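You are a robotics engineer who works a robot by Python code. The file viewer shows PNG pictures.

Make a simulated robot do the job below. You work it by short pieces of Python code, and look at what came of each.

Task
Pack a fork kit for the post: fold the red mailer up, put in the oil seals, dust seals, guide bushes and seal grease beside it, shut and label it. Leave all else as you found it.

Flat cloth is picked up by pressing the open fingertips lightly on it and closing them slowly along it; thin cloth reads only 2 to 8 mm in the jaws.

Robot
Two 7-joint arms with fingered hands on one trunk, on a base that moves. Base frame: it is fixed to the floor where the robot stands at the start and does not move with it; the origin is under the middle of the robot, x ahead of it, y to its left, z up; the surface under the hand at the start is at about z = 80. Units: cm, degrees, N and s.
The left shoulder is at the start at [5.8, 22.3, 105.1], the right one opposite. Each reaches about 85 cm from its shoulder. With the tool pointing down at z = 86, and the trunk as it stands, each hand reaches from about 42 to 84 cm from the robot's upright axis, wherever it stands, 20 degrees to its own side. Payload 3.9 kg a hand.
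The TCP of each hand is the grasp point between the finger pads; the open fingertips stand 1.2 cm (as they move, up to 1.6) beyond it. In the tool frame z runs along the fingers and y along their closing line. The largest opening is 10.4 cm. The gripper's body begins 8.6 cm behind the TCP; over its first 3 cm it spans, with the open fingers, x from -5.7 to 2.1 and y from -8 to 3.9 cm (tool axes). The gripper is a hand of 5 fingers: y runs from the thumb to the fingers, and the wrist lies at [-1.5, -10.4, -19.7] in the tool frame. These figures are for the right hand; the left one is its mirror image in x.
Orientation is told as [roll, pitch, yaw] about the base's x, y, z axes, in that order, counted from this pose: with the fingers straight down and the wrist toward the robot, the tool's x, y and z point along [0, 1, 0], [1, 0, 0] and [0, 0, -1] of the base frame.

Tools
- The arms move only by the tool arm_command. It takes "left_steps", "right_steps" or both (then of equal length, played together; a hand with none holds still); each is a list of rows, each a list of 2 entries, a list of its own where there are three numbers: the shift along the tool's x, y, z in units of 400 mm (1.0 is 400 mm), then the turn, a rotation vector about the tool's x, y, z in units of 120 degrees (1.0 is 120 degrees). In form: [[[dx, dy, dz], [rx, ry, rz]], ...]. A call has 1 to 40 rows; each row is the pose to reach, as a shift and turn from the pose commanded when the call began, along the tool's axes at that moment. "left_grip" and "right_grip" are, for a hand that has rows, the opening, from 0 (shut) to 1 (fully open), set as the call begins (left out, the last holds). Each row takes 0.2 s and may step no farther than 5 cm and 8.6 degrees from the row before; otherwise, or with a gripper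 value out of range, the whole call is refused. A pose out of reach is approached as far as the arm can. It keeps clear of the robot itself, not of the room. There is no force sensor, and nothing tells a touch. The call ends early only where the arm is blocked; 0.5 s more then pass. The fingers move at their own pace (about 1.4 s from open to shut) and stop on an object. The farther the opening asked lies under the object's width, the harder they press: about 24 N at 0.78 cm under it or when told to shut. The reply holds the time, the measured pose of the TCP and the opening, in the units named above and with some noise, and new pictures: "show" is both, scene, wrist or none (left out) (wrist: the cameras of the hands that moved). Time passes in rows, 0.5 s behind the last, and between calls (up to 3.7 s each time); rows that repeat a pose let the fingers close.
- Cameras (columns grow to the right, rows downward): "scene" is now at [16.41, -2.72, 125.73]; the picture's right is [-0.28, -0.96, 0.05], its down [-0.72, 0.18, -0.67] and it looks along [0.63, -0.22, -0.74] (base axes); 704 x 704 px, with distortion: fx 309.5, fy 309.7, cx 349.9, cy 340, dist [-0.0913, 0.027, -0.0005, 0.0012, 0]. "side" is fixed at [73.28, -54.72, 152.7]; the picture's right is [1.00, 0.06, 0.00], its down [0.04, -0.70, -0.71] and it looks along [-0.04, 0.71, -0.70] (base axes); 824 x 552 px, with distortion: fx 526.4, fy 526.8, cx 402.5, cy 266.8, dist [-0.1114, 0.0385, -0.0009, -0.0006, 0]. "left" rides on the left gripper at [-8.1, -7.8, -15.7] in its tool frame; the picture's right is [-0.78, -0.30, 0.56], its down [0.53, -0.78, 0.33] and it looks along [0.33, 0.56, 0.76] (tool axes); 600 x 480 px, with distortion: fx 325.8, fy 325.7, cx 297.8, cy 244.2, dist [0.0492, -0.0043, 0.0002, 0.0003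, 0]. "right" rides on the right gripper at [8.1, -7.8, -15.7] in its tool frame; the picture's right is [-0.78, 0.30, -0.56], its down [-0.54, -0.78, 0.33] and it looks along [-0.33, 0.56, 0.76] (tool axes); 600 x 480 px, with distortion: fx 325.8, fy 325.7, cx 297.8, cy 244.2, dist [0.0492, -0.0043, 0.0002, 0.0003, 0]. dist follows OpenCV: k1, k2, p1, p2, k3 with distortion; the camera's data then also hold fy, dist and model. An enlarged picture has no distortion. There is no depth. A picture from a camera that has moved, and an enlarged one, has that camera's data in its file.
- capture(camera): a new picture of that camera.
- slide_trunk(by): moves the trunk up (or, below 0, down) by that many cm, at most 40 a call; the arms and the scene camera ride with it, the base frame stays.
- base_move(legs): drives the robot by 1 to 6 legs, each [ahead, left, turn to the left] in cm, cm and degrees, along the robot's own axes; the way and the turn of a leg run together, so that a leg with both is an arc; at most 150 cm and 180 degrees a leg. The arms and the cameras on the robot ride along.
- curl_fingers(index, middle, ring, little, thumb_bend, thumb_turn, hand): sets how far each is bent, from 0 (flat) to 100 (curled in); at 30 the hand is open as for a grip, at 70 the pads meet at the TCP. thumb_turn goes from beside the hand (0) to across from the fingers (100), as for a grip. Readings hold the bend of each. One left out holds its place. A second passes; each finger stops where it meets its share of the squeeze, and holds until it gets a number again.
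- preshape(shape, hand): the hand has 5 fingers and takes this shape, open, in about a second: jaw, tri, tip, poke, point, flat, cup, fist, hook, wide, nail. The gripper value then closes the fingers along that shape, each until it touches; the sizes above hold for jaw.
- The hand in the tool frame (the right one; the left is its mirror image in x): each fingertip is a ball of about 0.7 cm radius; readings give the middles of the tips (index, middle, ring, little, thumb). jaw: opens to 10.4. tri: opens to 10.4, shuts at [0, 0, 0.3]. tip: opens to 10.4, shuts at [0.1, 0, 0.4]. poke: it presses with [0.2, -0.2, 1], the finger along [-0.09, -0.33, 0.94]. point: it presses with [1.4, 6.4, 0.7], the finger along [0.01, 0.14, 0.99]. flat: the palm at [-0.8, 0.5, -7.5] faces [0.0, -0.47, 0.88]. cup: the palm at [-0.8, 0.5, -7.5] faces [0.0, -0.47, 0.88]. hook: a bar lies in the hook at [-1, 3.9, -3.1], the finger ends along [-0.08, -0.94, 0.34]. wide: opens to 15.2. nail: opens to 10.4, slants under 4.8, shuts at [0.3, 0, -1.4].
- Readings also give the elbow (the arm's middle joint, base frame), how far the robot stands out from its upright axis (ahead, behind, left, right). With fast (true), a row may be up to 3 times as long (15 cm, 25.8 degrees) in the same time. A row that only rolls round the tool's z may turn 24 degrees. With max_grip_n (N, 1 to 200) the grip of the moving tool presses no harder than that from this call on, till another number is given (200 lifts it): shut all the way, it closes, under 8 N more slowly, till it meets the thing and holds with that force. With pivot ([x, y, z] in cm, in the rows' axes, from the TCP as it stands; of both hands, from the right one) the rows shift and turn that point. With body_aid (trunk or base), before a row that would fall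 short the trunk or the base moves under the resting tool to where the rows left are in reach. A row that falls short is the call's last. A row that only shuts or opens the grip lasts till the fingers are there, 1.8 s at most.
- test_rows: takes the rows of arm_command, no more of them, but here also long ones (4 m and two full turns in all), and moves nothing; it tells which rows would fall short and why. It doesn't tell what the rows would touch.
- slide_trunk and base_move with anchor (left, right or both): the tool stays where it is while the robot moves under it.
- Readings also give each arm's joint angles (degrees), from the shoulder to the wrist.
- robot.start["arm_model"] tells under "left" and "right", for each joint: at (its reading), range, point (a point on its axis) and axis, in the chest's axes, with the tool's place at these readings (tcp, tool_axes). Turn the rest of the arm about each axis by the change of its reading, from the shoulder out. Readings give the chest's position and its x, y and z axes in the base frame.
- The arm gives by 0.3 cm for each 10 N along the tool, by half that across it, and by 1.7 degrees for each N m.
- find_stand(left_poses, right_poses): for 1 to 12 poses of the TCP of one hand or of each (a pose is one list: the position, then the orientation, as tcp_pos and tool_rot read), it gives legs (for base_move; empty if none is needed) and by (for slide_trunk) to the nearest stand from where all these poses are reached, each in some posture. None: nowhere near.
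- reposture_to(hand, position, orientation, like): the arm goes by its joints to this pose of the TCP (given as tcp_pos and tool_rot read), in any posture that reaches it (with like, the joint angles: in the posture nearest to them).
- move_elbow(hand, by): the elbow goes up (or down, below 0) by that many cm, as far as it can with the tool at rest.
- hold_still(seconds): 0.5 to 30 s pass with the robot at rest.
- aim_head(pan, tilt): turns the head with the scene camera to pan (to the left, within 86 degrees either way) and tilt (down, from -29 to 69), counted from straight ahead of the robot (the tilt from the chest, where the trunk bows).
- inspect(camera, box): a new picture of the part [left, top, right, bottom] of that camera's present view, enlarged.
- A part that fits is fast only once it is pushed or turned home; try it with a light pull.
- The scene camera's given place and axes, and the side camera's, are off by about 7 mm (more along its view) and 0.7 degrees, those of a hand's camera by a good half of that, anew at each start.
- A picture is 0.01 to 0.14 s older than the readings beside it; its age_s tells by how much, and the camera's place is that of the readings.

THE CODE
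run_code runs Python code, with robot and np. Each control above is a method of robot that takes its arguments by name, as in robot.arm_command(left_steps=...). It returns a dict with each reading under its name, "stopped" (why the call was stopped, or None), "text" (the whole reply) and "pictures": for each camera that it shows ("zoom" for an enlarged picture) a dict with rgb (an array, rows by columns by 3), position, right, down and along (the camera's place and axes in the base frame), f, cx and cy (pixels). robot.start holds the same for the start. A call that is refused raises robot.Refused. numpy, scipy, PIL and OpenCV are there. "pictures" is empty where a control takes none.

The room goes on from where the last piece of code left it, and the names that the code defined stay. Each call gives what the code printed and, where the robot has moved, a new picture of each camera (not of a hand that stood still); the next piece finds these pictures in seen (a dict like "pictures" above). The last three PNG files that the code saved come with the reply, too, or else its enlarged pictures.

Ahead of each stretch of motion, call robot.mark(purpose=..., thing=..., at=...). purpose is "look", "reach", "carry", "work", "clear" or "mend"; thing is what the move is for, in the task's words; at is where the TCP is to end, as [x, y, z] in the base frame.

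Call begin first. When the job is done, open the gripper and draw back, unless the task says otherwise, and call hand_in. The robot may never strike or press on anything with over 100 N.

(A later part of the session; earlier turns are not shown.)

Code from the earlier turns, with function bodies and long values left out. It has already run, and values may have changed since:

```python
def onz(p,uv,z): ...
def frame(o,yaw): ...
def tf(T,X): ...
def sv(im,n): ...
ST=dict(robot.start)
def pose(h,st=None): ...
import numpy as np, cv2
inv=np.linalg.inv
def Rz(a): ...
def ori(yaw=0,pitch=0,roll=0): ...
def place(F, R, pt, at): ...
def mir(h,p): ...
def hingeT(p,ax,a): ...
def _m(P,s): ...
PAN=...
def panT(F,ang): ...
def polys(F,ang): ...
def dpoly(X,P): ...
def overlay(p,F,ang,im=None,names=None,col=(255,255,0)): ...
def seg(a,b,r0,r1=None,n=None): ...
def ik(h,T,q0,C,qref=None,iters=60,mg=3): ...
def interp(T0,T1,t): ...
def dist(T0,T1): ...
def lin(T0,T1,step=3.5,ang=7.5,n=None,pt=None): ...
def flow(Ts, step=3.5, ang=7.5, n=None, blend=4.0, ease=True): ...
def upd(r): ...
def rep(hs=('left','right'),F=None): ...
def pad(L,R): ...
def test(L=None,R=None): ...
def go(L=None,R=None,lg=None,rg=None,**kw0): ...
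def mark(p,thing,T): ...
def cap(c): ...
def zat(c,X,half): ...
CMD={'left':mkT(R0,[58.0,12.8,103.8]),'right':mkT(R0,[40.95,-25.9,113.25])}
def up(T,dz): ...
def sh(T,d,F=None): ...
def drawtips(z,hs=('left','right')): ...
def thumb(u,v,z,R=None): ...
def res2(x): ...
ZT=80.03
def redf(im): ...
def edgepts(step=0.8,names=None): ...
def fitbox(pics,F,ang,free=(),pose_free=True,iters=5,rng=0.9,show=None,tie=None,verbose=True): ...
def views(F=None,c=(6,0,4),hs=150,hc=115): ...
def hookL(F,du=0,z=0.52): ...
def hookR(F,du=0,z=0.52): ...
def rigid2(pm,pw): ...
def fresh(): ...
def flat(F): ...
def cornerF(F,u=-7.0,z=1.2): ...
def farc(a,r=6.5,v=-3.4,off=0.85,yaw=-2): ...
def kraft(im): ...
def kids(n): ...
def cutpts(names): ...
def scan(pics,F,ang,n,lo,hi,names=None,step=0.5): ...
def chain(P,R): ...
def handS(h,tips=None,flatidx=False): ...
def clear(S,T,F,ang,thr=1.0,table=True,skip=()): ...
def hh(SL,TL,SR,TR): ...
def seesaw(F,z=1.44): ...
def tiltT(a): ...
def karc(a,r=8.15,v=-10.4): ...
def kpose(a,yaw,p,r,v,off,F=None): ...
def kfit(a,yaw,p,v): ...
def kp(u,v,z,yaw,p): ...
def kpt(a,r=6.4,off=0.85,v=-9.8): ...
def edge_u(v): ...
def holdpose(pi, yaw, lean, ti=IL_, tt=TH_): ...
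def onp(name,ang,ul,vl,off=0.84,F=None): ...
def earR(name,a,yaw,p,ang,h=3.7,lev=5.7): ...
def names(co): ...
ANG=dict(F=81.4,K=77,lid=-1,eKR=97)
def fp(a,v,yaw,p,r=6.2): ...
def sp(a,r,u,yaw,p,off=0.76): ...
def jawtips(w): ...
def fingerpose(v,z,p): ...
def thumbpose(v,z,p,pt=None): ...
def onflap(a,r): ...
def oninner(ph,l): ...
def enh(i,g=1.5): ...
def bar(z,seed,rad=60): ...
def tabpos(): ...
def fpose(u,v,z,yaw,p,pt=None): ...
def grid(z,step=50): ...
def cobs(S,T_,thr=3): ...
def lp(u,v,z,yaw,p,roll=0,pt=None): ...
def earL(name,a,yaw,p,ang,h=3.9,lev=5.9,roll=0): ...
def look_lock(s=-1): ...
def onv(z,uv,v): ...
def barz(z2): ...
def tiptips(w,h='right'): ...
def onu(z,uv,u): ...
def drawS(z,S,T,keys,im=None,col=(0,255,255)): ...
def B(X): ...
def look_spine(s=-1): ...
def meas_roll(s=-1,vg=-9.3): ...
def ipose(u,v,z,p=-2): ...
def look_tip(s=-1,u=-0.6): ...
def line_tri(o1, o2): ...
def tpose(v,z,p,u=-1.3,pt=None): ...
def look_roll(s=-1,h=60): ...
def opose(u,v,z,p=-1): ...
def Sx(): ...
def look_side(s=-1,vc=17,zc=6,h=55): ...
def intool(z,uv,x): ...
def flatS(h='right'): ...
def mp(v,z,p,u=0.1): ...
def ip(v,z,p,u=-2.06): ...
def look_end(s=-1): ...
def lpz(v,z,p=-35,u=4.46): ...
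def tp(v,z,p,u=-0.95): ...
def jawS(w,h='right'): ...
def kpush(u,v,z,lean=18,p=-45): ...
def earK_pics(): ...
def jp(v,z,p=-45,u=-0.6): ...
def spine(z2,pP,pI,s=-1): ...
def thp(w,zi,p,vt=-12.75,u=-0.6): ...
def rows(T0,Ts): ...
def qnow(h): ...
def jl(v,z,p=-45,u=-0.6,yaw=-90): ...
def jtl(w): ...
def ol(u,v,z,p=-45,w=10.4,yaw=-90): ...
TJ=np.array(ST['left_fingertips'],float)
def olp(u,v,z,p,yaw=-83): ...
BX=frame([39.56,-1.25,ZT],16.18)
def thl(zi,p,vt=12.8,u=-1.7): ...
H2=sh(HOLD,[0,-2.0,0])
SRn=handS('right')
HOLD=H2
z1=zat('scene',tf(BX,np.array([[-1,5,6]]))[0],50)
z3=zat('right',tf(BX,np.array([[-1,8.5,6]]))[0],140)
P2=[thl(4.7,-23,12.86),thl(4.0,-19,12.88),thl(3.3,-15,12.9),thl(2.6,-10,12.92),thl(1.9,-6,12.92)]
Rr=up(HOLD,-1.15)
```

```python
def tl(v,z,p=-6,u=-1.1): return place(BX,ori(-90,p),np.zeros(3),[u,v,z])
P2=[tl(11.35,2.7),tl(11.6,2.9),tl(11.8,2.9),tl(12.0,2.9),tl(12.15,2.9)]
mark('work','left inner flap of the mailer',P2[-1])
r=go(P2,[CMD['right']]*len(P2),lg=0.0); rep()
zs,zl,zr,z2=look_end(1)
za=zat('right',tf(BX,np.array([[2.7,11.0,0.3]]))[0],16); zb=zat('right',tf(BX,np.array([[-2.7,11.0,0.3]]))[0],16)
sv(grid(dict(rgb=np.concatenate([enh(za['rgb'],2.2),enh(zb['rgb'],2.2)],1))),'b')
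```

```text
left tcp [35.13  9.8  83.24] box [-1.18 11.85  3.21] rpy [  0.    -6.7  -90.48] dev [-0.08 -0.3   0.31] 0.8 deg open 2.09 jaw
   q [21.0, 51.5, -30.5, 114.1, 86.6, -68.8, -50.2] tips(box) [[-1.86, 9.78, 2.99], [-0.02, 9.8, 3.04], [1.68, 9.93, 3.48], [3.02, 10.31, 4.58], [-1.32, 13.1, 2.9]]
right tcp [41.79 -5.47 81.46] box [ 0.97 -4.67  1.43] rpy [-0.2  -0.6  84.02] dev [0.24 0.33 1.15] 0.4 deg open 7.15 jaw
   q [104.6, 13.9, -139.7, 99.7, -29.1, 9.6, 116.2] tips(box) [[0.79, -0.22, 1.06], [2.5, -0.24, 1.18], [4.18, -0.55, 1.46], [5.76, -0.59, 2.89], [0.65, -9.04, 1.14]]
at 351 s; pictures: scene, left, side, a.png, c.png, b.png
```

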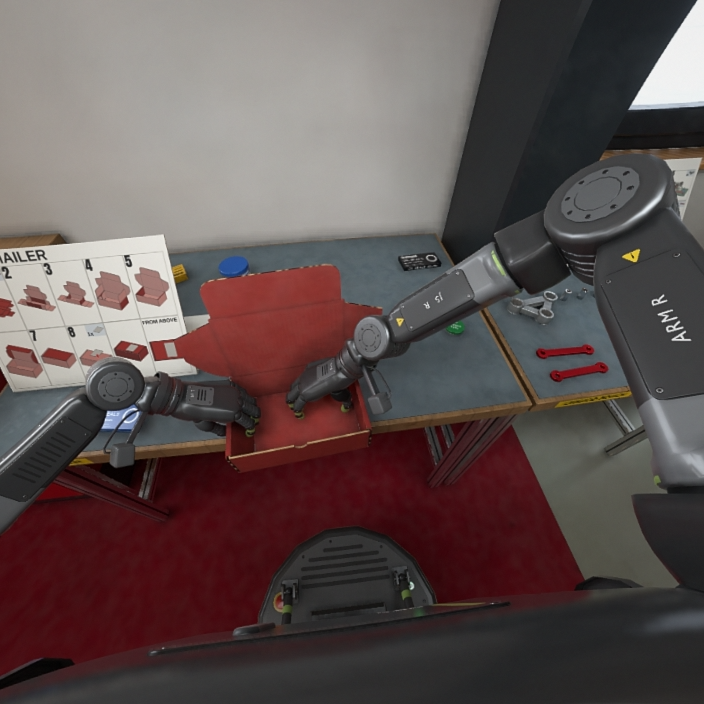

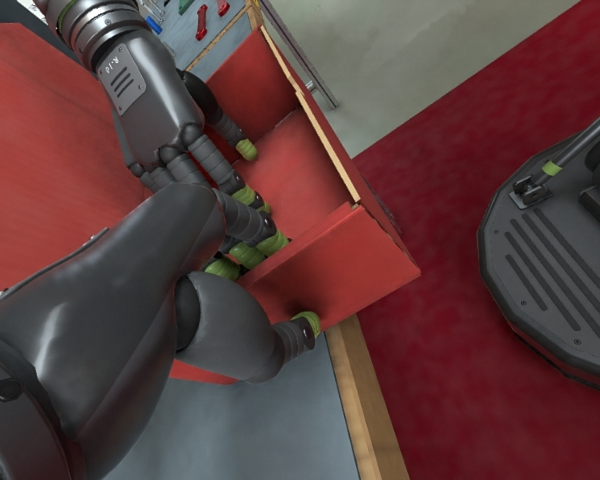

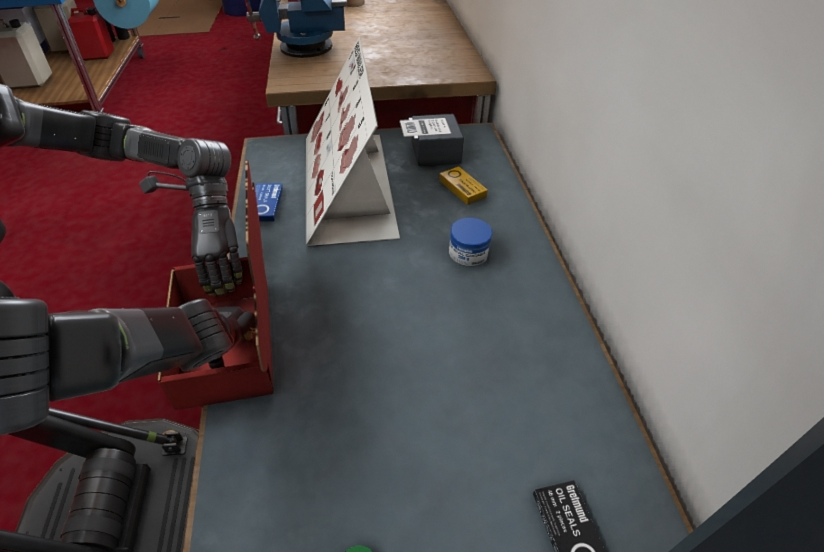

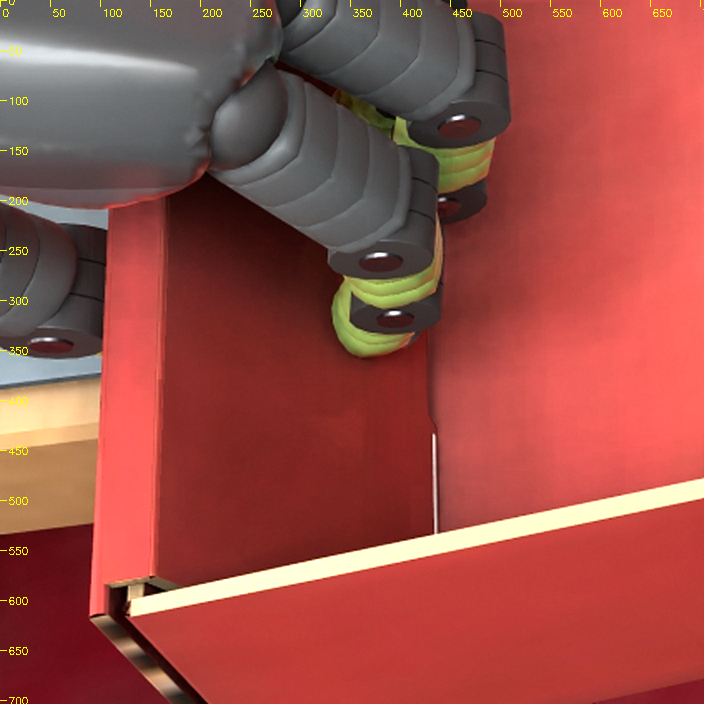

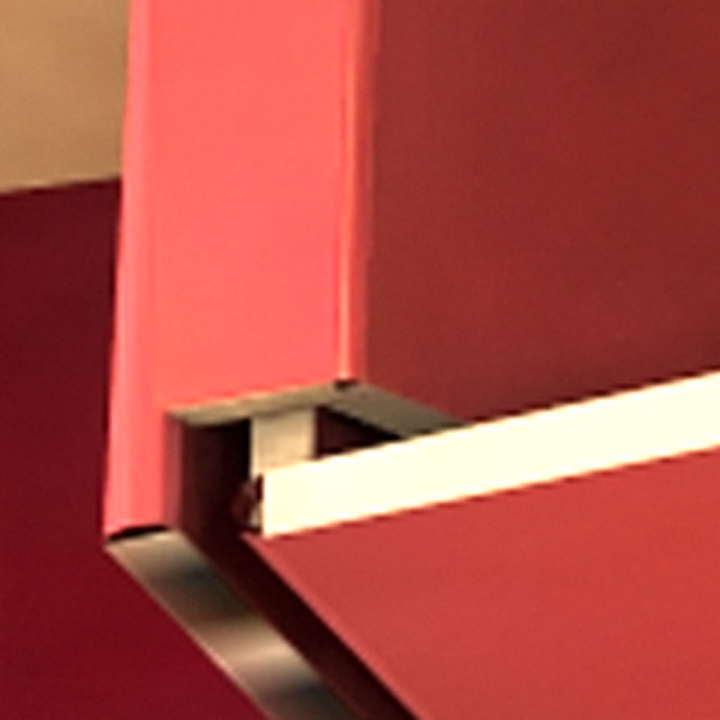

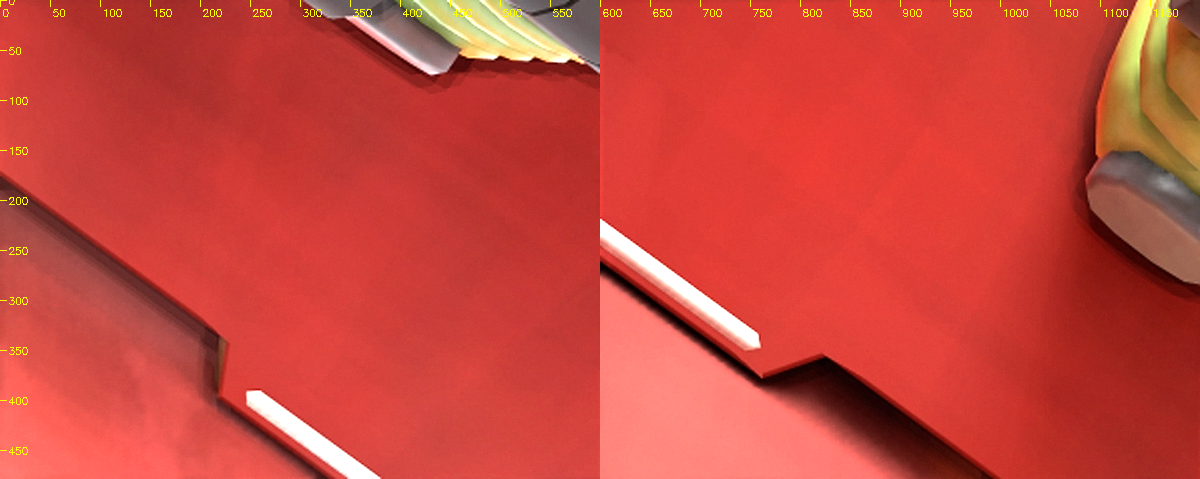

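```python
A=dict(ANG); A.update(K=89,lid=1,eKL=90,eFL=90,SL=89,PL=92,IL=72,F=90)
V=views(BX,c=(0,0,4))
F_,A_=fitbox(V,BX,A,free=('K','wL','wR'))
print(B(F_[:3,3][None]))
for uv in [(434,434),(436,533)]:
    print(tf(inv(F_),np.array(onz(zs,uv,ZT+0.4)).reshape(1,3)).round(2))
sv(overlay(V[1],F_,A_,im=enh(V[1]['rgb'],1.4)),'a')
```

```text
fit o [39.39 -0.94 80.03] rpy [ 0.   -0.   16.38] {'K': (85.6, 24), 'wL': (2.4, 52), 'wR': (0.2, 11)} med res 0.096 n 284
[[-0.08  0.35  0.  ]]
[[-2.73  9.17  0.4 ]]
[[-4.44  9.16  0.4 ]]
at 351 s; pictures: a.png
```

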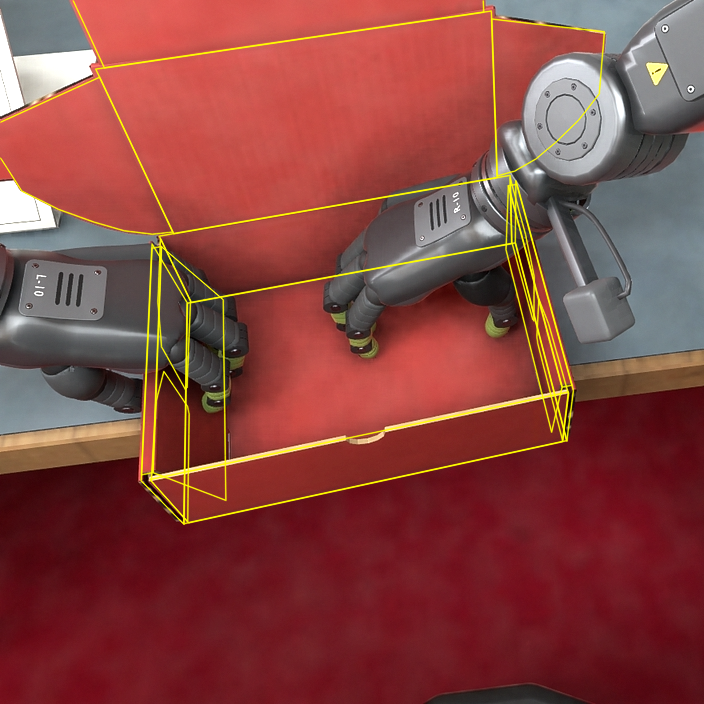

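```python
BX=frame([39.42,-0.93,ZT],16.3)
P2=[tl(11.2,2.9,-6),tl(11.0,2.3,-4),tl(10.9,1.8,-3)]
mark('mend','left inner flap of the mailer',P2[-1])
r=go(P2,[CMD['right']]*len(P2),lg=0.29); rep(('left',))
P2=[tl(11.0,1.8,-3),tl(11.15,1.85,-5),tl(11.35,1.92,-8),tl(11.55,2.0,-11),tl(11.7,2.05,-12)]
mark('work','left inner flap of the mailer',P2[-1])
r=go(P2,[CMD['right']]*len(P2),lg=0.0); rep()
zs,zl,zr,z2=look_end(1)
za=zat('right',tf(BX,np.array([[2.7,11.0,0.3]]))[0],16); zb=zat('right',tf(BX,np.array([[-2.7,11.0,0.3]]))[0],16)
sv(grid(dict(rgb=np.concatenate([enh(za['rgb'],2.2),enh(zb['rgb'],2.2)],1))),'b')
```

```text
left tcp [35.2   9.26 81.88] box [-1.19 10.96  1.85] rpy [  0.3  -3.3 -90.2] dev [-0.09  0.06  0.05] 0.5 deg open 3.06 jaw
   q [22.2, 49.8, -33.3, 114.1, 81.4, -69.7, -47.1] tips(box) [[-1.83, 8.41, 1.63], [-0.08, 8.41, 1.61], [1.6, 8.56, 1.96], [3.03, 8.92, 3.19], [-1.21, 12.73, 1.54]]
left tcp [34.97 10.14 81.93] box [-1.16 11.87  1.9 ] rpy [  0.  -12.1 -90.4] dev [-0.06  0.17 -0.15] 0.4 deg open 1.85 jaw
   q [16.2, 51.9, -27.7, 110.9, 92.4, -65.1, -58.2] tips(box) [[-1.76, 10.4, 1.95], [-0.11, 10.3, 1.87], [1.48, 10.4, 2.29], [3.06, 10.31, 3.45], [-1.33, 12.71, 1.67]]
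right tcp [41.71 -5.36 81.24] box [ 0.95 -4.89  1.21] rpy [-0.3 -0.6 83.9] dev [0.2  0.46 0.93] 0.5 deg open 7.09 jaw
   q [104.4, 14.1, -139.5, 99.6, -29.2, 9.7, 116.0] tips(box) [[0.87, -0.58, 0.8], [2.56, -0.52, 0.94], [4.18, -0.77, 1.24], [5.76, -0.82, 2.68], [0.62, -9.28, 0.95]]
at 354 s; pictures: scene, left, side, a.png, c.png, b.png
```

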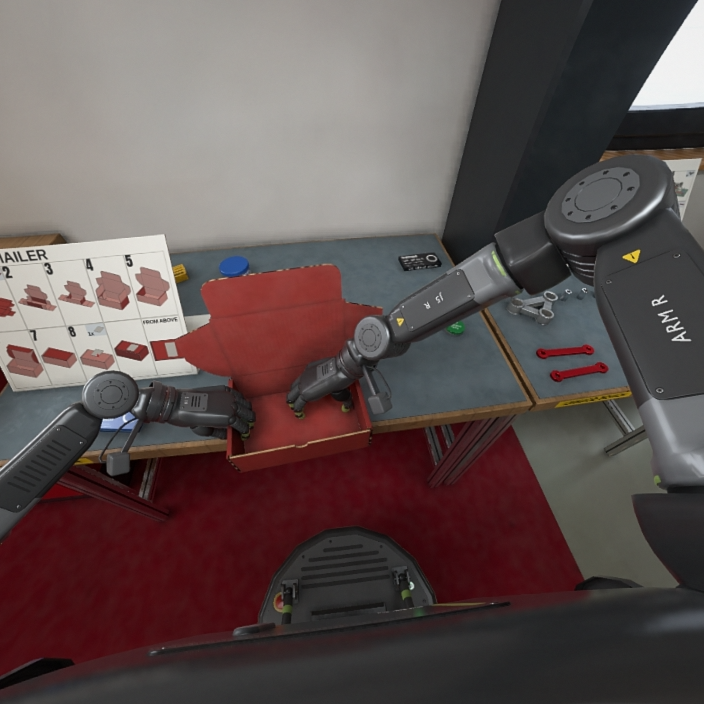

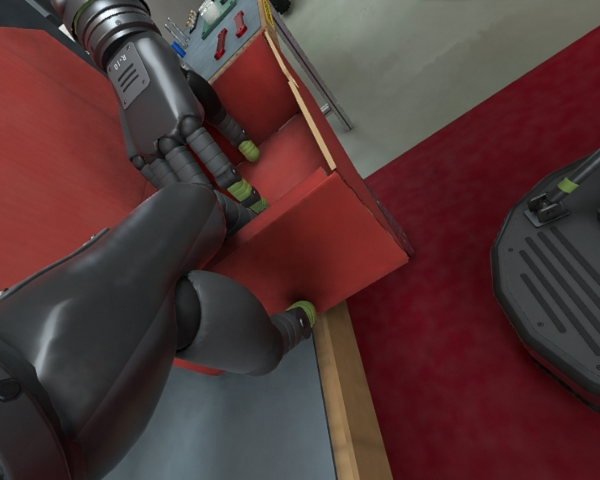

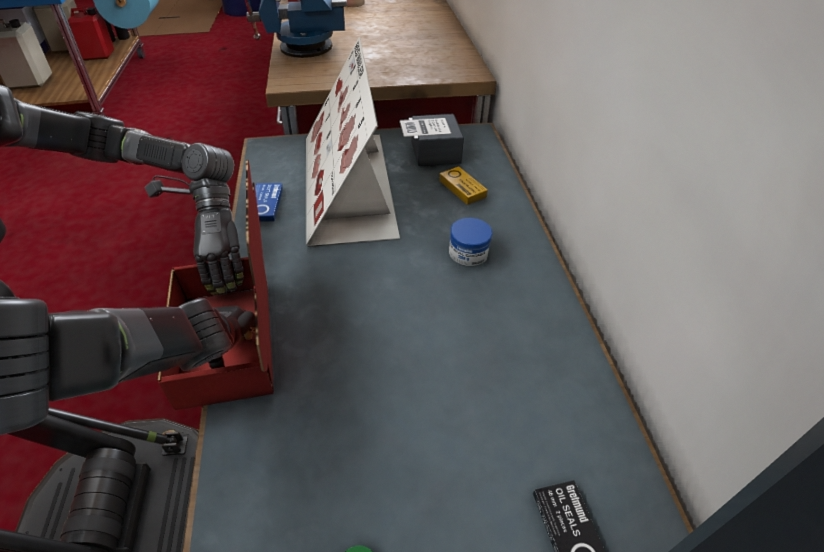

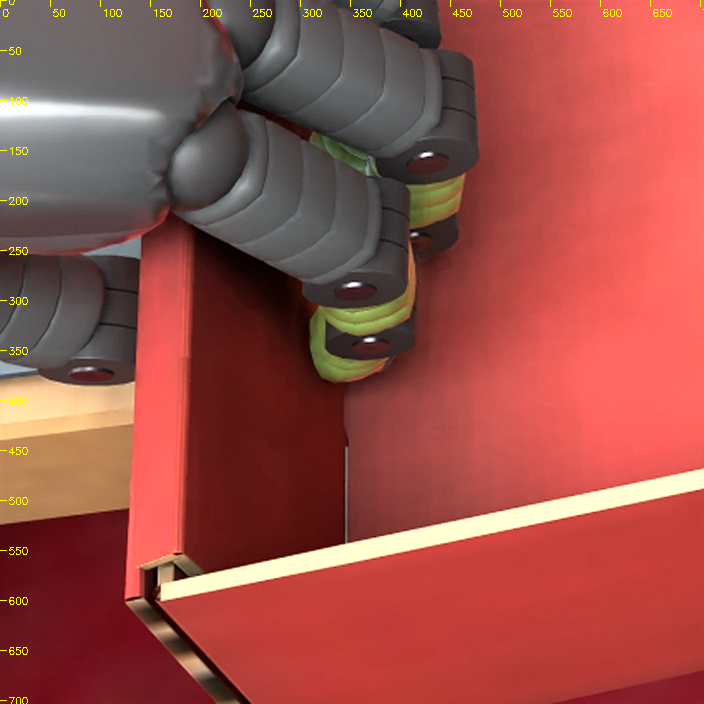

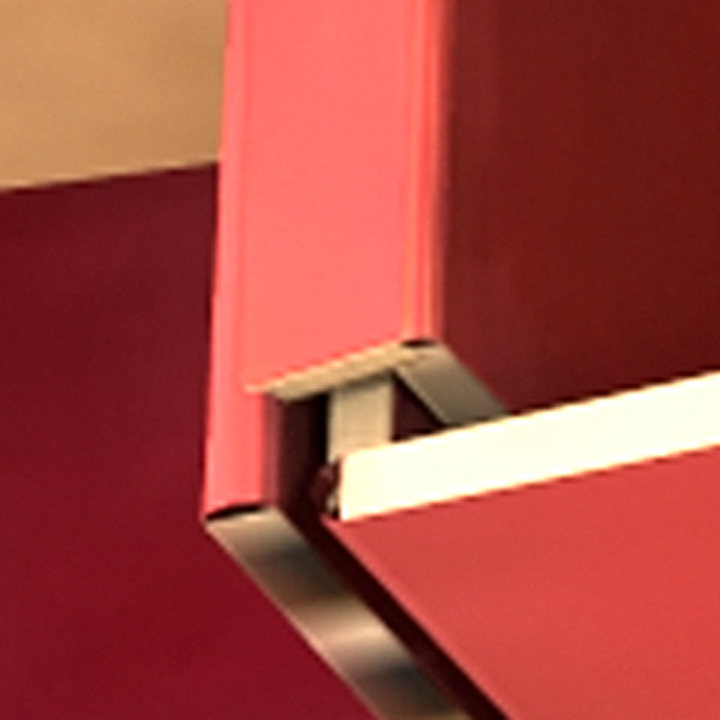

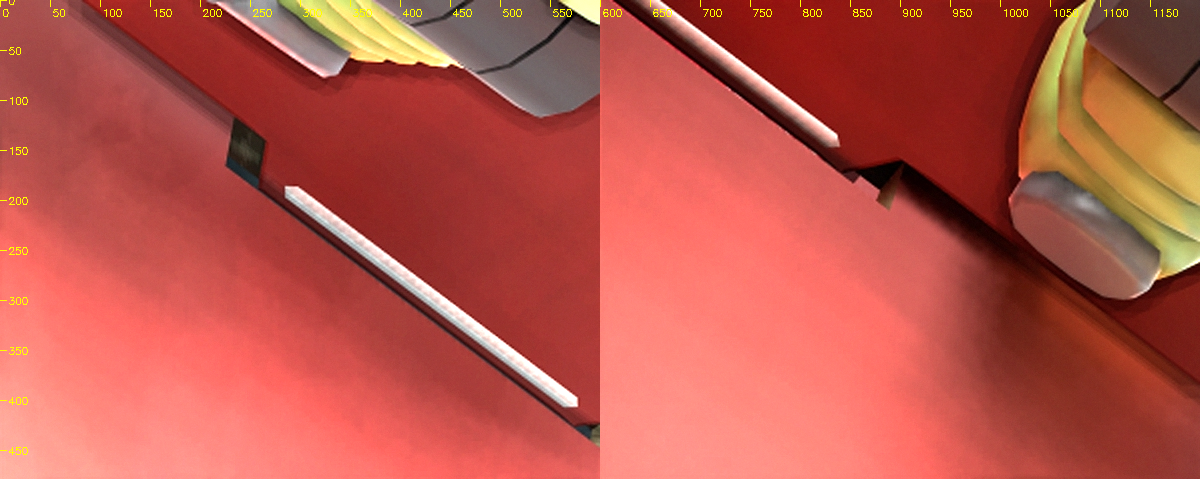

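```python
P2=[tl(11.85,1.9,-9),tl(11.9,1.6,-6),tl(11.9,1.3,-3)]
mark('work','left inner flap of the mailer',P2[-1])
r=go(P2,[CMD['right']]*len(P2)); rep()
zs,zl,zr,z2=look_end(1)
za=zat('right',tf(BX,np.array([[3.4,11.0,0.3]]))[0],18); zb=zat('right',tf(BX,np.array([[-3.4,11.0,0.3]]))[0],18)
sv(grid(dict(rgb=np.concatenate([enh(za['rgb'],2.2),enh(zb['rgb'],2.2)],1))),'b')
```

```text
left tcp [34.98 10.18 81.89] box [-1.14 11.91  1.86] rpy [  0.2  -3.4 -89.9] dev [-0.04  0.01  0.56] 0.5 deg open 1.17 jaw
   q [21.5, 51.2, -32.5, 113.8, 82.7, -69.2, -48.3] tips(box) [[-1.8, 10.74, 1.6], [-0.07, 10.66, 1.61], [1.6, 10.61, 2.02], [2.99, 10.58, 3.31], [-1.24, 12.61, 1.71]]
right tcp [41.69 -5.37 81.24] box [ 0.93 -4.9   1.21] rpy [-0.5 -0.7 84. ] dev [0.18 0.46 0.93] 0.6 deg open 7.09 jaw
   q [104.3, 14.0, -139.5, 99.5, -29.2, 9.6, 116.0] tips(box) [[0.84, -0.58, 0.81], [2.53, -0.52, 0.96], [4.15, -0.77, 1.26], [5.72, -0.81, 2.7], [0.6, -9.29, 0.95]]
at 355 s; pictures: scene, left, side, a.png, c.png, b.png
```

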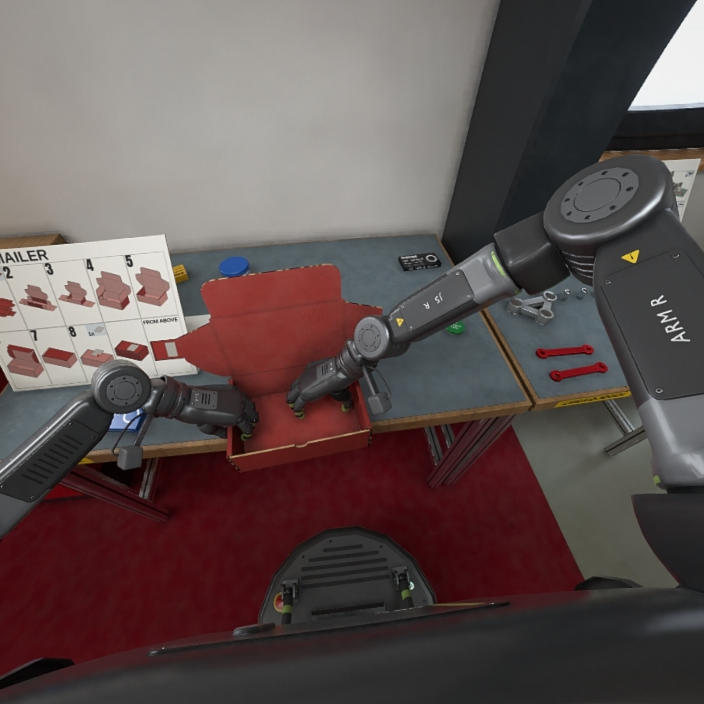

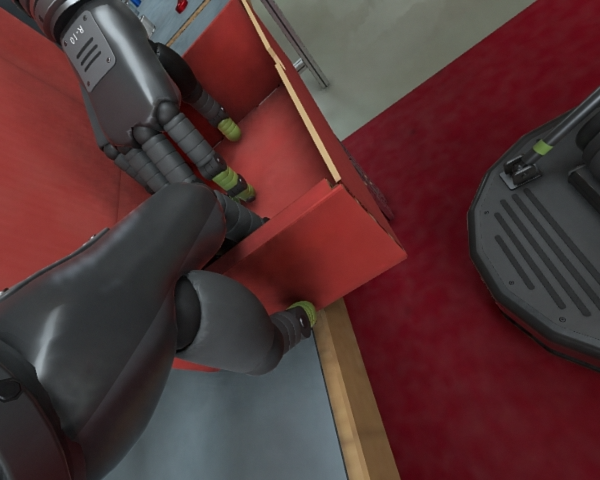

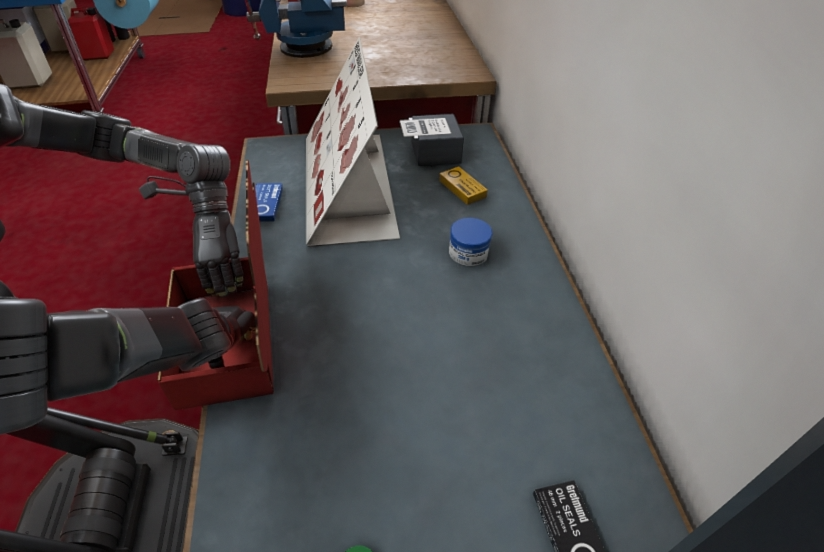

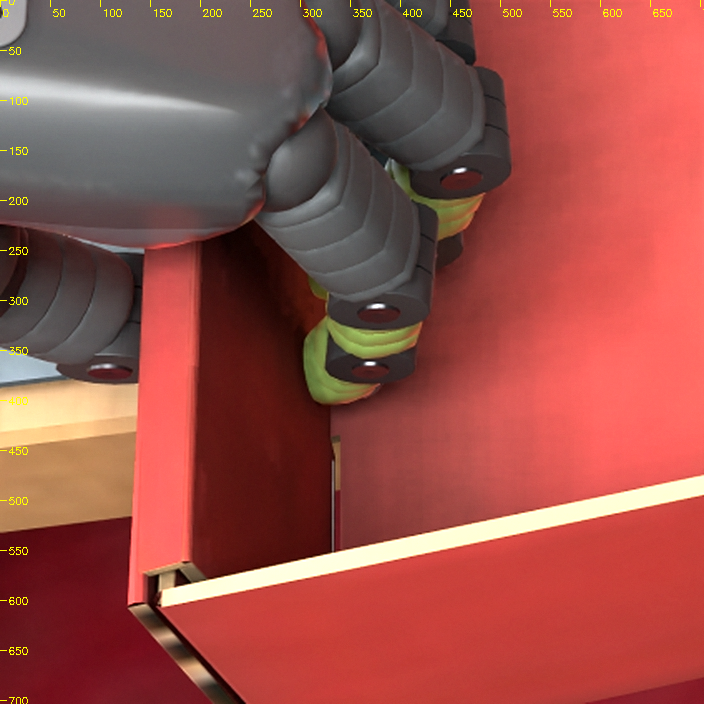

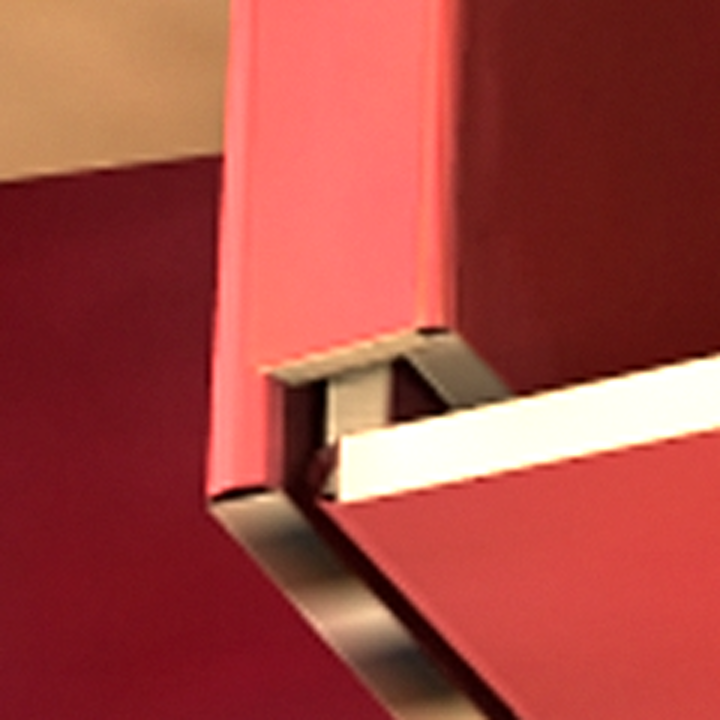

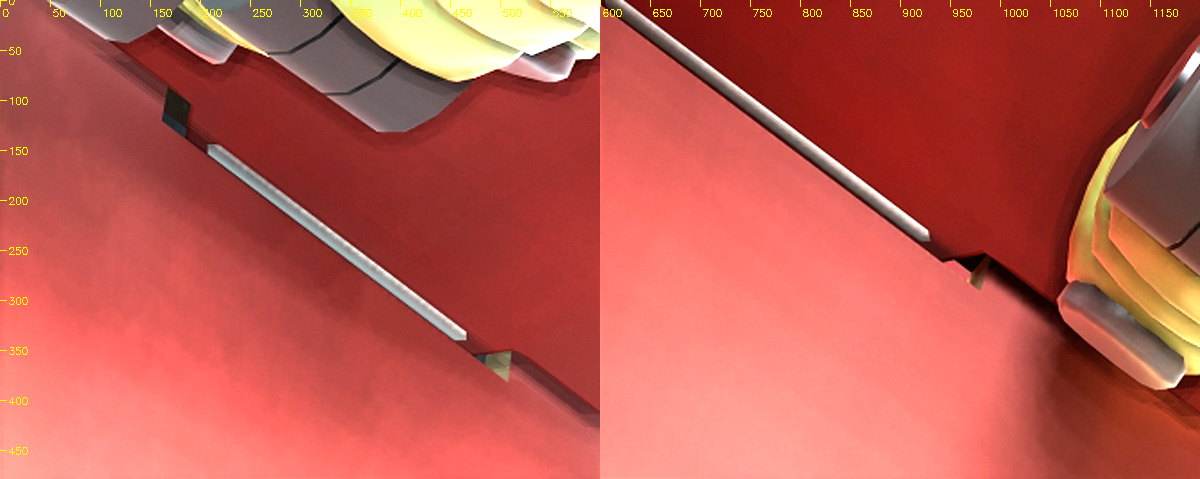

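```python
P2=[tl(11.8,1.9,-3),tl(11.6,2.9,-4)]
mark('clear','left side wall of the mailer',P2[-1])
r=go(P2,[CMD['right']]*len(P2),lg=0.36); rep()
zs,zl,zr,z2=look_end(1)
za=zat('right',tf(BX,np.array([[3.4,11.0,0.3]]))[0],18); zb=zat('right',tf(BX,np.array([[-3.4,11.0,0.3]]))[0],18)
sv(grid(dict(rgb=np.concatenate([enh(za['rgb'],2.2),enh(zb['rgb'],2.2)],1))),'b')
zd=zat('left',tf(BX,np.array([[-3.6,-11.0,0.3]]))[0],18); sv(enh(zd['rgb'],2.2),'c')
```

```text
left tcp [35.09 10.09 83.  ] box [-1.06 11.79  2.97] rpy [  0.   -4.2 -89.9] dev [0.04 0.19 0.07] 0.2 deg open 1.88 jaw
   q [22.2, 51.6, -31.7, 114.7, 84.2, -69.8, -47.5] tips(box) [[-1.63, 10.23, 2.74], [0.05, 10.14, 2.7], [1.64, 10.21, 3.25], [3.1, 10.11, 4.47], [-1.01, 12.83, 2.79]]
right tcp [41.7  -5.36 81.24] box [ 0.95 -4.89  1.21] rpy [-0.2 -0.6 83.9] dev [0.19 0.46 0.93] 0.4 deg open 7.09 jaw
   q [104.4, 14.1, -139.5, 99.6, -29.2, 9.7, 116.0] tips(box) [[0.85, -0.57, 0.8], [2.55, -0.51, 0.94], [4.17, -0.77, 1.24], [5.75, -0.81, 2.67], [0.61, -9.28, 0.95]]
at 357 s; pictures: scene, left, side, a.png, b.png, c.png
```

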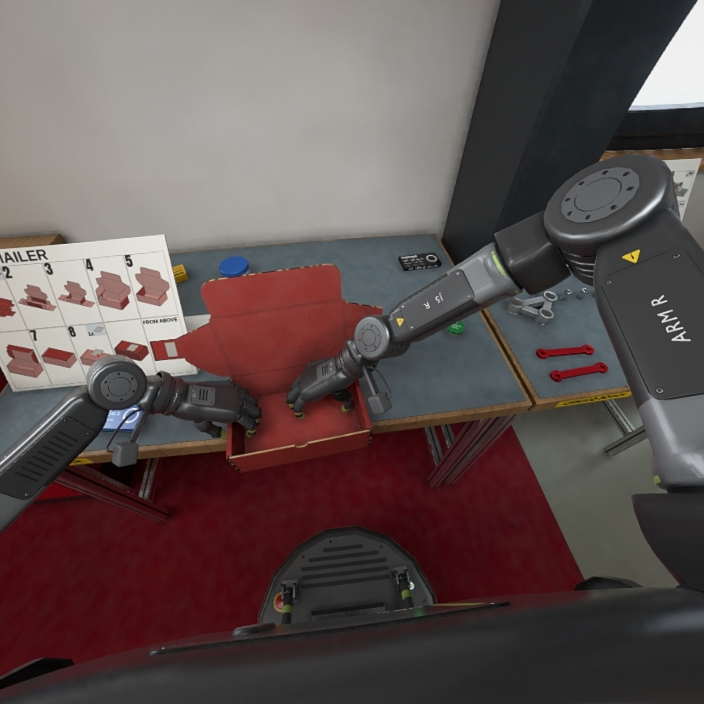

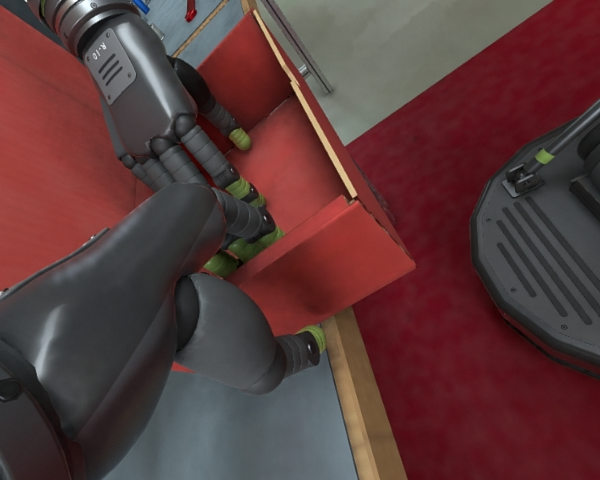

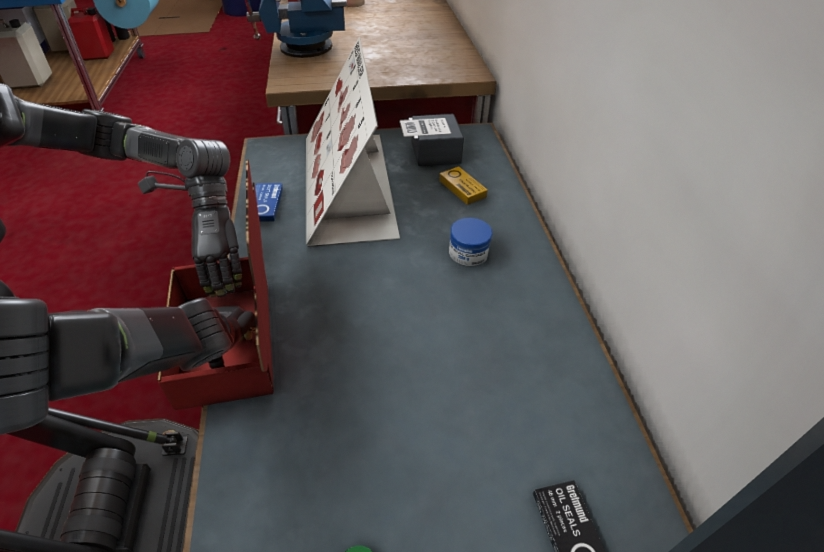

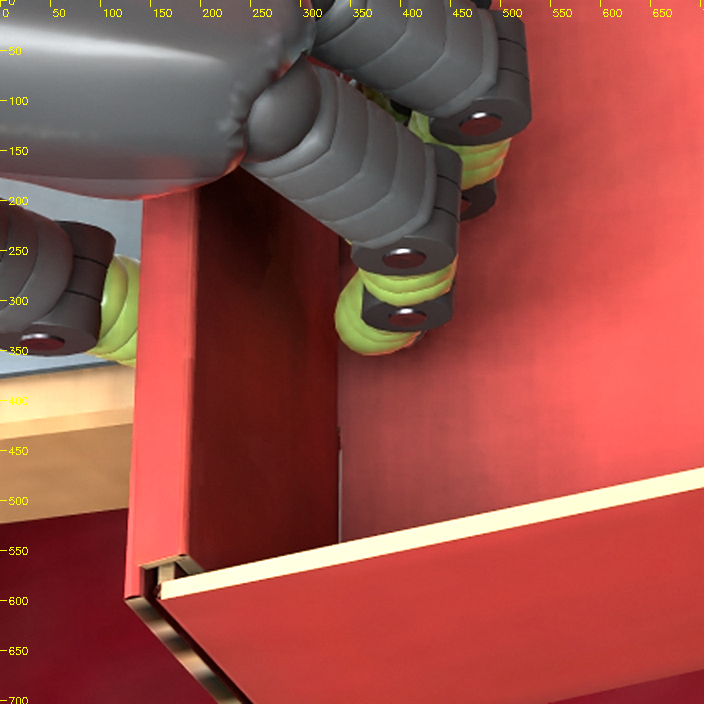

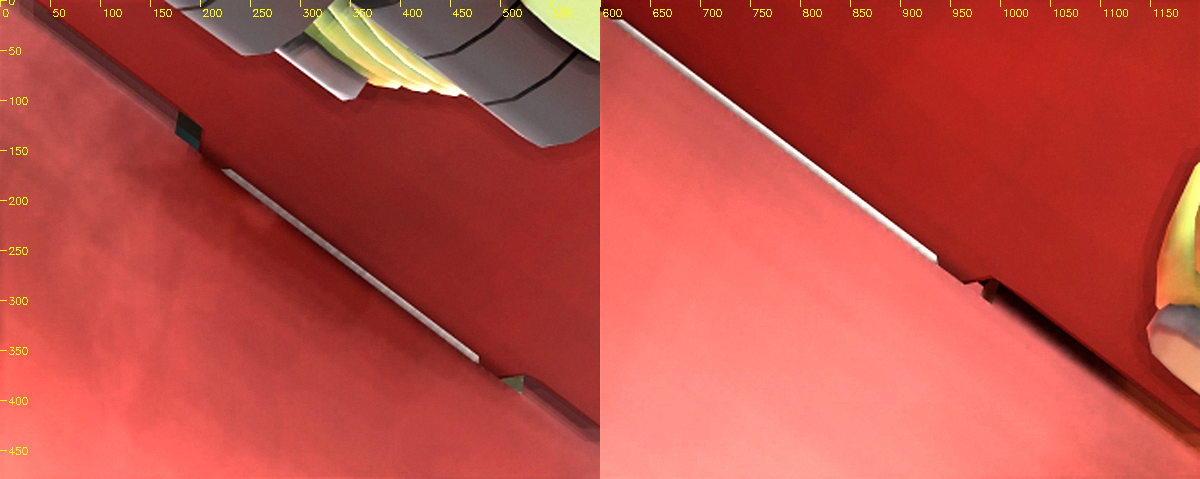

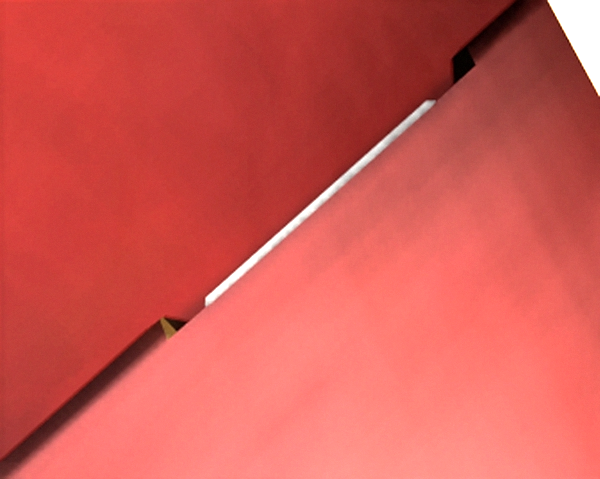

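```python
ANG.update(SL=90,PL=88,IL=90,eKL=90,eFL=90,K=88,lid=1,F=90)
print(PAN['wL']); print(PAN['tuck']); print(PAN['lid'])
V=views(BX,c=(5,0,12),hs=170,hc=150)
F_,A_=fitbox(V,BX,ANG,free=('K','lid','tuck','wL','wR'))
sv(overlay(V[1],F_,A_,im=enh(V[1]['rgb'],1.3)),'a'); sv(overlay(V[0],F_,A_,im=enh(V[0]['rgb'],1.3)),'b')
```

```text
('lid', (0.0, 10.833929999999999), (1, 0, 0), [(15.63252, 10.833929999999999), (15.8304, 12.07068), (16.72086, 13.55478), (18.10602, 14.939939999999998), (19.88694, 16.42404), (22.06362, 17.710259999999998), (27.30744, 17.710259999999998), (29.583059999999996, 10.833929999999999)])
('lid', (30.176699999999997, 0.0), (0, -1, 0), [(30.176699999999997, -10.3887), (30.176699999999997, 10.3887), (35.321580000000004, 10.3887), (36.756209999999996, 9.844529999999999), (37.399319999999996, 8.31096), (37.399319999999996, -8.31096), (36.756209999999996, -9.844529999999999), (35.321580000000004, -10.3887)])
('K', (15.454427999999998, 0.0), (0, -1, 0), [(15.454427999999998, -10.833929999999999), (15.454427999999998, 10.833929999999999), (30.176699999999997, 10.833929999999999), (30.176699999999997, -10.833929999999999)])
fit o [39.33 -0.92 80.23] rpy [ 0.    0.   16.49] {'K': (85.8, 21), 'lid': (-0.7, 31), 'tuck': (3.7, 66), 'wL': (3.0, 52), 'wR': (5.0, 11)} med res 0.065 n 349
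at 357 s; pictures: a.png, b.png
```

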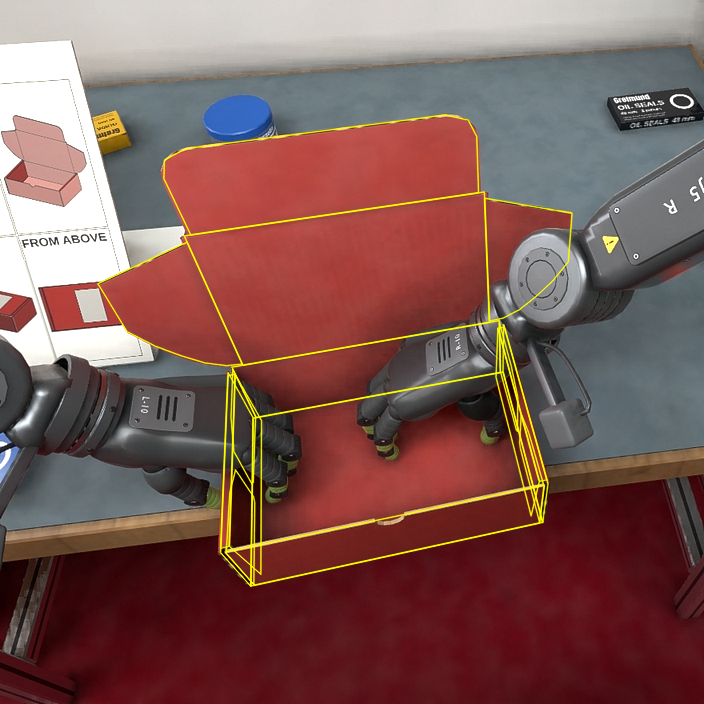

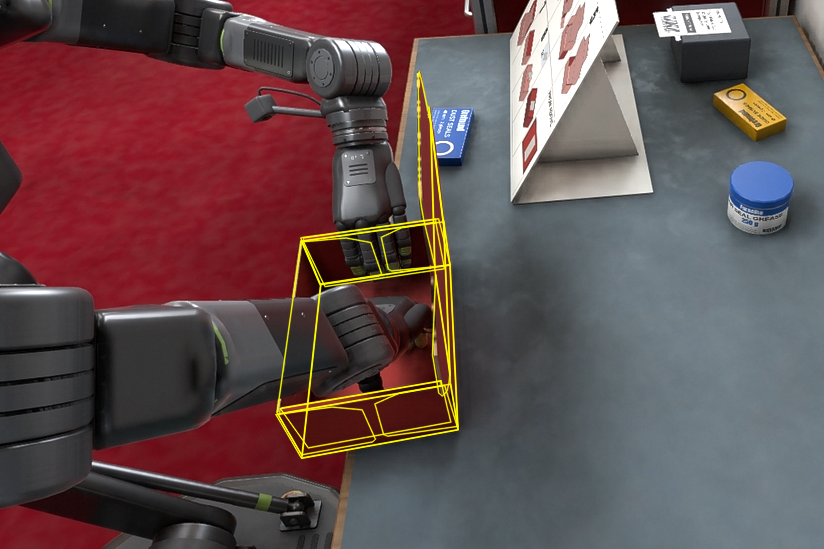

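```python
BX=frame([39.40,-0.93,ZT],16.35)
ANG.update(K=86.5,lid=0,tuck=2,wL=1,wR=1)
SLj=handS('left',tips=TJ)
def wingL(a,yaw,p,x=7.0,lev=5.3,A0=None):
    A=dict(ANG if A0 is None else A0); A['wL']=a
    X=onp('wL',A,15.45+x,10.83+lev,off=0.8)
    return place(BX,ori(yaw,p),TJ[0],X),A
k1=[CMD['left'],tl(11.6,8.5,-8),olp(-1.0,12.5,12.5,-20,-89),olp(1.5,19.5,14.5,-32,-87),olp(7.5,21.0,15,-38,-85),olp(11.0,19.8,15,-40,-84),wingL(-18,-84,-40)[0]]
P1=flow(k1,step=3.3,blend=2.5)
for T in P1: print(B(tf(T,TJ[:1])).round(1)[0],clear(SLj,T,BX,ANG,1.2),cobs(SLj,T,4),hh(SLj,T,SRn,pose('right')))
print()
for a in (0,20,40,60,80,100,115,128):
    T,A=wingL(a,np.interp(a,[0,40,128],[-84,-84,-62]),-40)
    A['wL']=min(a,122)
    print(a,B(tf(T,TJ)).round(1)[[0,2,4]].tolist(),clear(SLj,T,BX,A,1.2),cobs(SLj,T,4),hh(SLj,T,SRn,pose('right')), clear(SRn,pose('right'),BX,A,2,table=False,skip=('base','IR','PR','SR','eFR','eKR')))
```

```text
[-1.8  6.2  4.9] {} {} 3.5
[-1.7  6.6  8.3] {} {} 5.2
[-1.4  9.2 10.6] {} {} 8.4
[-0.9 12.2 12.2] {} {} 11.8
[ 0.  15.3 13.3] {} {} 14.9
[ 1.3 18.4 14.2] {} {} 18.0
[ 4.  20.1 14.7] {} {} 19.8
[ 7.2 20.7 15. ] {} {} 20.9
[10.2 19.9 15. ] {} {} 20.9
[11.1 17.  14.8] {} {} 18.6
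[11.1 15.6 14.7] {'f0:wL': 1.0} {} 17.5

0 [[9.5, 16.1, 14.8], [12.9, 16.7, 15.1], [9.3, 25.0, 7.8]] {'f0:wL': -0.4, 'f1:wL': 1.2} {} 17.5 {'f3:K': 1.0, 'f3:lid': 1.1, 'palm:K': 1.8, 'palm:lid': 1.2}
20 [[7.6, 16.1, 14.9], [11.0, 16.7, 15.2], [7.4, 25.0, 7.9]] {'f0:wL': 0.1} {} 17.1 {'f3:K': 1.0, 'f3:lid': 1.1, 'palm:K': 1.8, 'palm:lid': 1.2}
40 [[5.9, 15.5, 15.0], [9.2, 16.1, 15.3], [5.6, 24.3, 8.0]] {'f0:wL': 0.1} {} 16.2 {'f3:K': 1.0, 'f3:lid': 1.1, 'palm:K': 1.8, 'palm:lid': 1.2}
60 [[4.5, 14.3, 15.1], [7.8, 15.2, 15.4], [3.4, 23.1, 8.1]] {'f0:wL': 0.1} {} 15.0 {'f3:K': 1.0, 'f3:lid': 1.1, 'palm:K': 1.8, 'palm:lid': 1.2}
80 [[3.5, 12.7, 15.2], [6.7, 13.8, 15.4], [1.8, 21.3, 8.1]] {'f0:wL': 0.1, 'f1:wL': 0.9} {} 13.6 {'f3:K': 1.0, 'f3:lid': 1.1, 'palm:K': 1.8, 'palm:lid': 1.2}
100 [[3.2, 10.8, 15.2], [6.3, 12.3, 15.5], [0.7, 19.3, 8.2]] {'f0:wL': 0.1, 'f1:wL': 0.4, 'f2:wL': 1.0} {} 12.0 {'f3:K': 1.0, 'f3:lid': 1.1, 'palm:K': 1.8, 'palm:lid': 1.2}
115 [[3.4, 9.4, 15.2], [6.4, 11.1, 15.4], [0.3, 17.7, 8.1]] {'f0:wL': 0.1, 'f1:wL': 0.1, 'f2:wL': 0.3} {} 10.8 {'f3:K': 1.0, 'f3:lid': 1.1, 'palm:K': 1.8, 'palm:lid': 1.2}
128 [[3.8, 8.3, 15.2], [6.7, 10.1, 15.4], [0.3, 16.4, 8.1]] {'f0:wL': -0.5, 'f1:wL': -0.6, 'f2:lid': 1.1, 'f2:wL': -0.4, 'f3:lid': 0.9, 'f3:wL': 0.9} {} 9.9 {'f3:K': 1.0, 'f3:lid': 1.1, 'palm:K': 1.8, 'palm:lid': 1.2}
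at 357 s; pictures: none, as the robot has not moved
```

```python
k1=[CMD['left'],tl(12.6,8.0,-8),olp(-1.0,12.5,12.5,-20,-89),olp(1.5,19.5,14.5,-32,-87),olp(7.5,21.0,15,-38,-85),olp(11.0,19.8,15,-40,-84),wingL(-18,-84,-40)[0]]
P1=flow(k1,step=3.3,blend=2.5)
mark('reach','left flap of the lid',P1[-1])
r=go(P1,[CMD['right']]*len(P1),lg=1.0); rep(('left',)); print(np.round(ST['left_fingertips'],2))
TJ=np.array(ST['left_fingertips'],float)
P2=[wingL(a,np.interp(a,[0,40,128],[-84,-84,-65]),-40)[0] for a in (-5,8,22,36,50,64,78,92,104,115,123)]
mark('work','left flap of the lid',P2[-1])
r=go(P2,[CMD['right']]*len(P2)); rep()
V=views(BX,c=(5,6,13),hs=130,hc=110); A=dict(ANG); A['wL']=118
F_,A_=fitbox(V,BX,A,free=('K','lid','tuck','wL'),iters=8,rng=1.3)
sv(overlay(V[1],F_,A_,im=enh(V[1]['rgb'],1.3)),'a'); sv(overlay(V[0],F_,A_,im=enh(V[0]['rgb'],1.3)),'b')
```

```text
left tcp [44.62 21.75 91.42] box [11.39 20.29 11.39] rpy [  0.2  -39.8  -84.15] dev [ 0.07  0.3  -0.14] 0.3 deg open 9.75 jaw
   q [27.1, 47.4, -13.8, 76.7, 124.1, -80.2, -81.5] tips(box) [[11.27, 15.68, 14.78], [12.96, 15.63, 14.88], [14.68, 16.0, 15.12], [15.95, 17.56, 16.51], [10.89, 24.7, 7.43]]
[[-0.59  5.69  0.32]
 [ 1.08  5.92  0.39]
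 [ 2.83  5.93  0.09]
 [ 4.26  5.72 -1.88]
 [-0.05 -5.94  0.2 ]]
left tcp [37.71 12.47 91.85] box [ 2.15 13.33 11.82] rpy [ -0.2  -40.4  -65.75] dev [-0.19  0.19  0.07] 0.5 deg open 9.63 jaw
   q [-7.9, 54.4, -2.1, 118.0, 116.1, -39.7, -65.7] tips(box) [[3.41, 8.81, 15.41], [5.1, 9.54, 15.31], [6.51, 10.4, 15.44], [7.33, 12.22, 16.95], [0.3, 17.32, 7.82]]
right tcp [41.71 -5.35 81.24] box [ 0.97 -4.89  1.21] rpy [-0.3  -0.7  83.75] dev [0.2  0.47 0.93] 0.4 deg open 7.1 jaw
   q [104.1, 14.3, -139.5, 99.4, -29.2, 9.7, 115.9] tips(box) [[0.89, -0.57, 0.81], [2.59, -0.52, 0.95], [4.21, -0.78, 1.25], [5.79, -0.83, 2.69], [0.62, -9.28, 0.95]]
fit o [39.4  -0.76 80.03] rpy [ 0.    0.   16.17] {'K': (85.8, 23), 'lid': (-1.8, 43), 'tuck': (-3.8, 44), 'wL': (110.5, 36)} med res 0.071 n 291
at 362 s; pictures: scene, left, side, a.png, b.png
```

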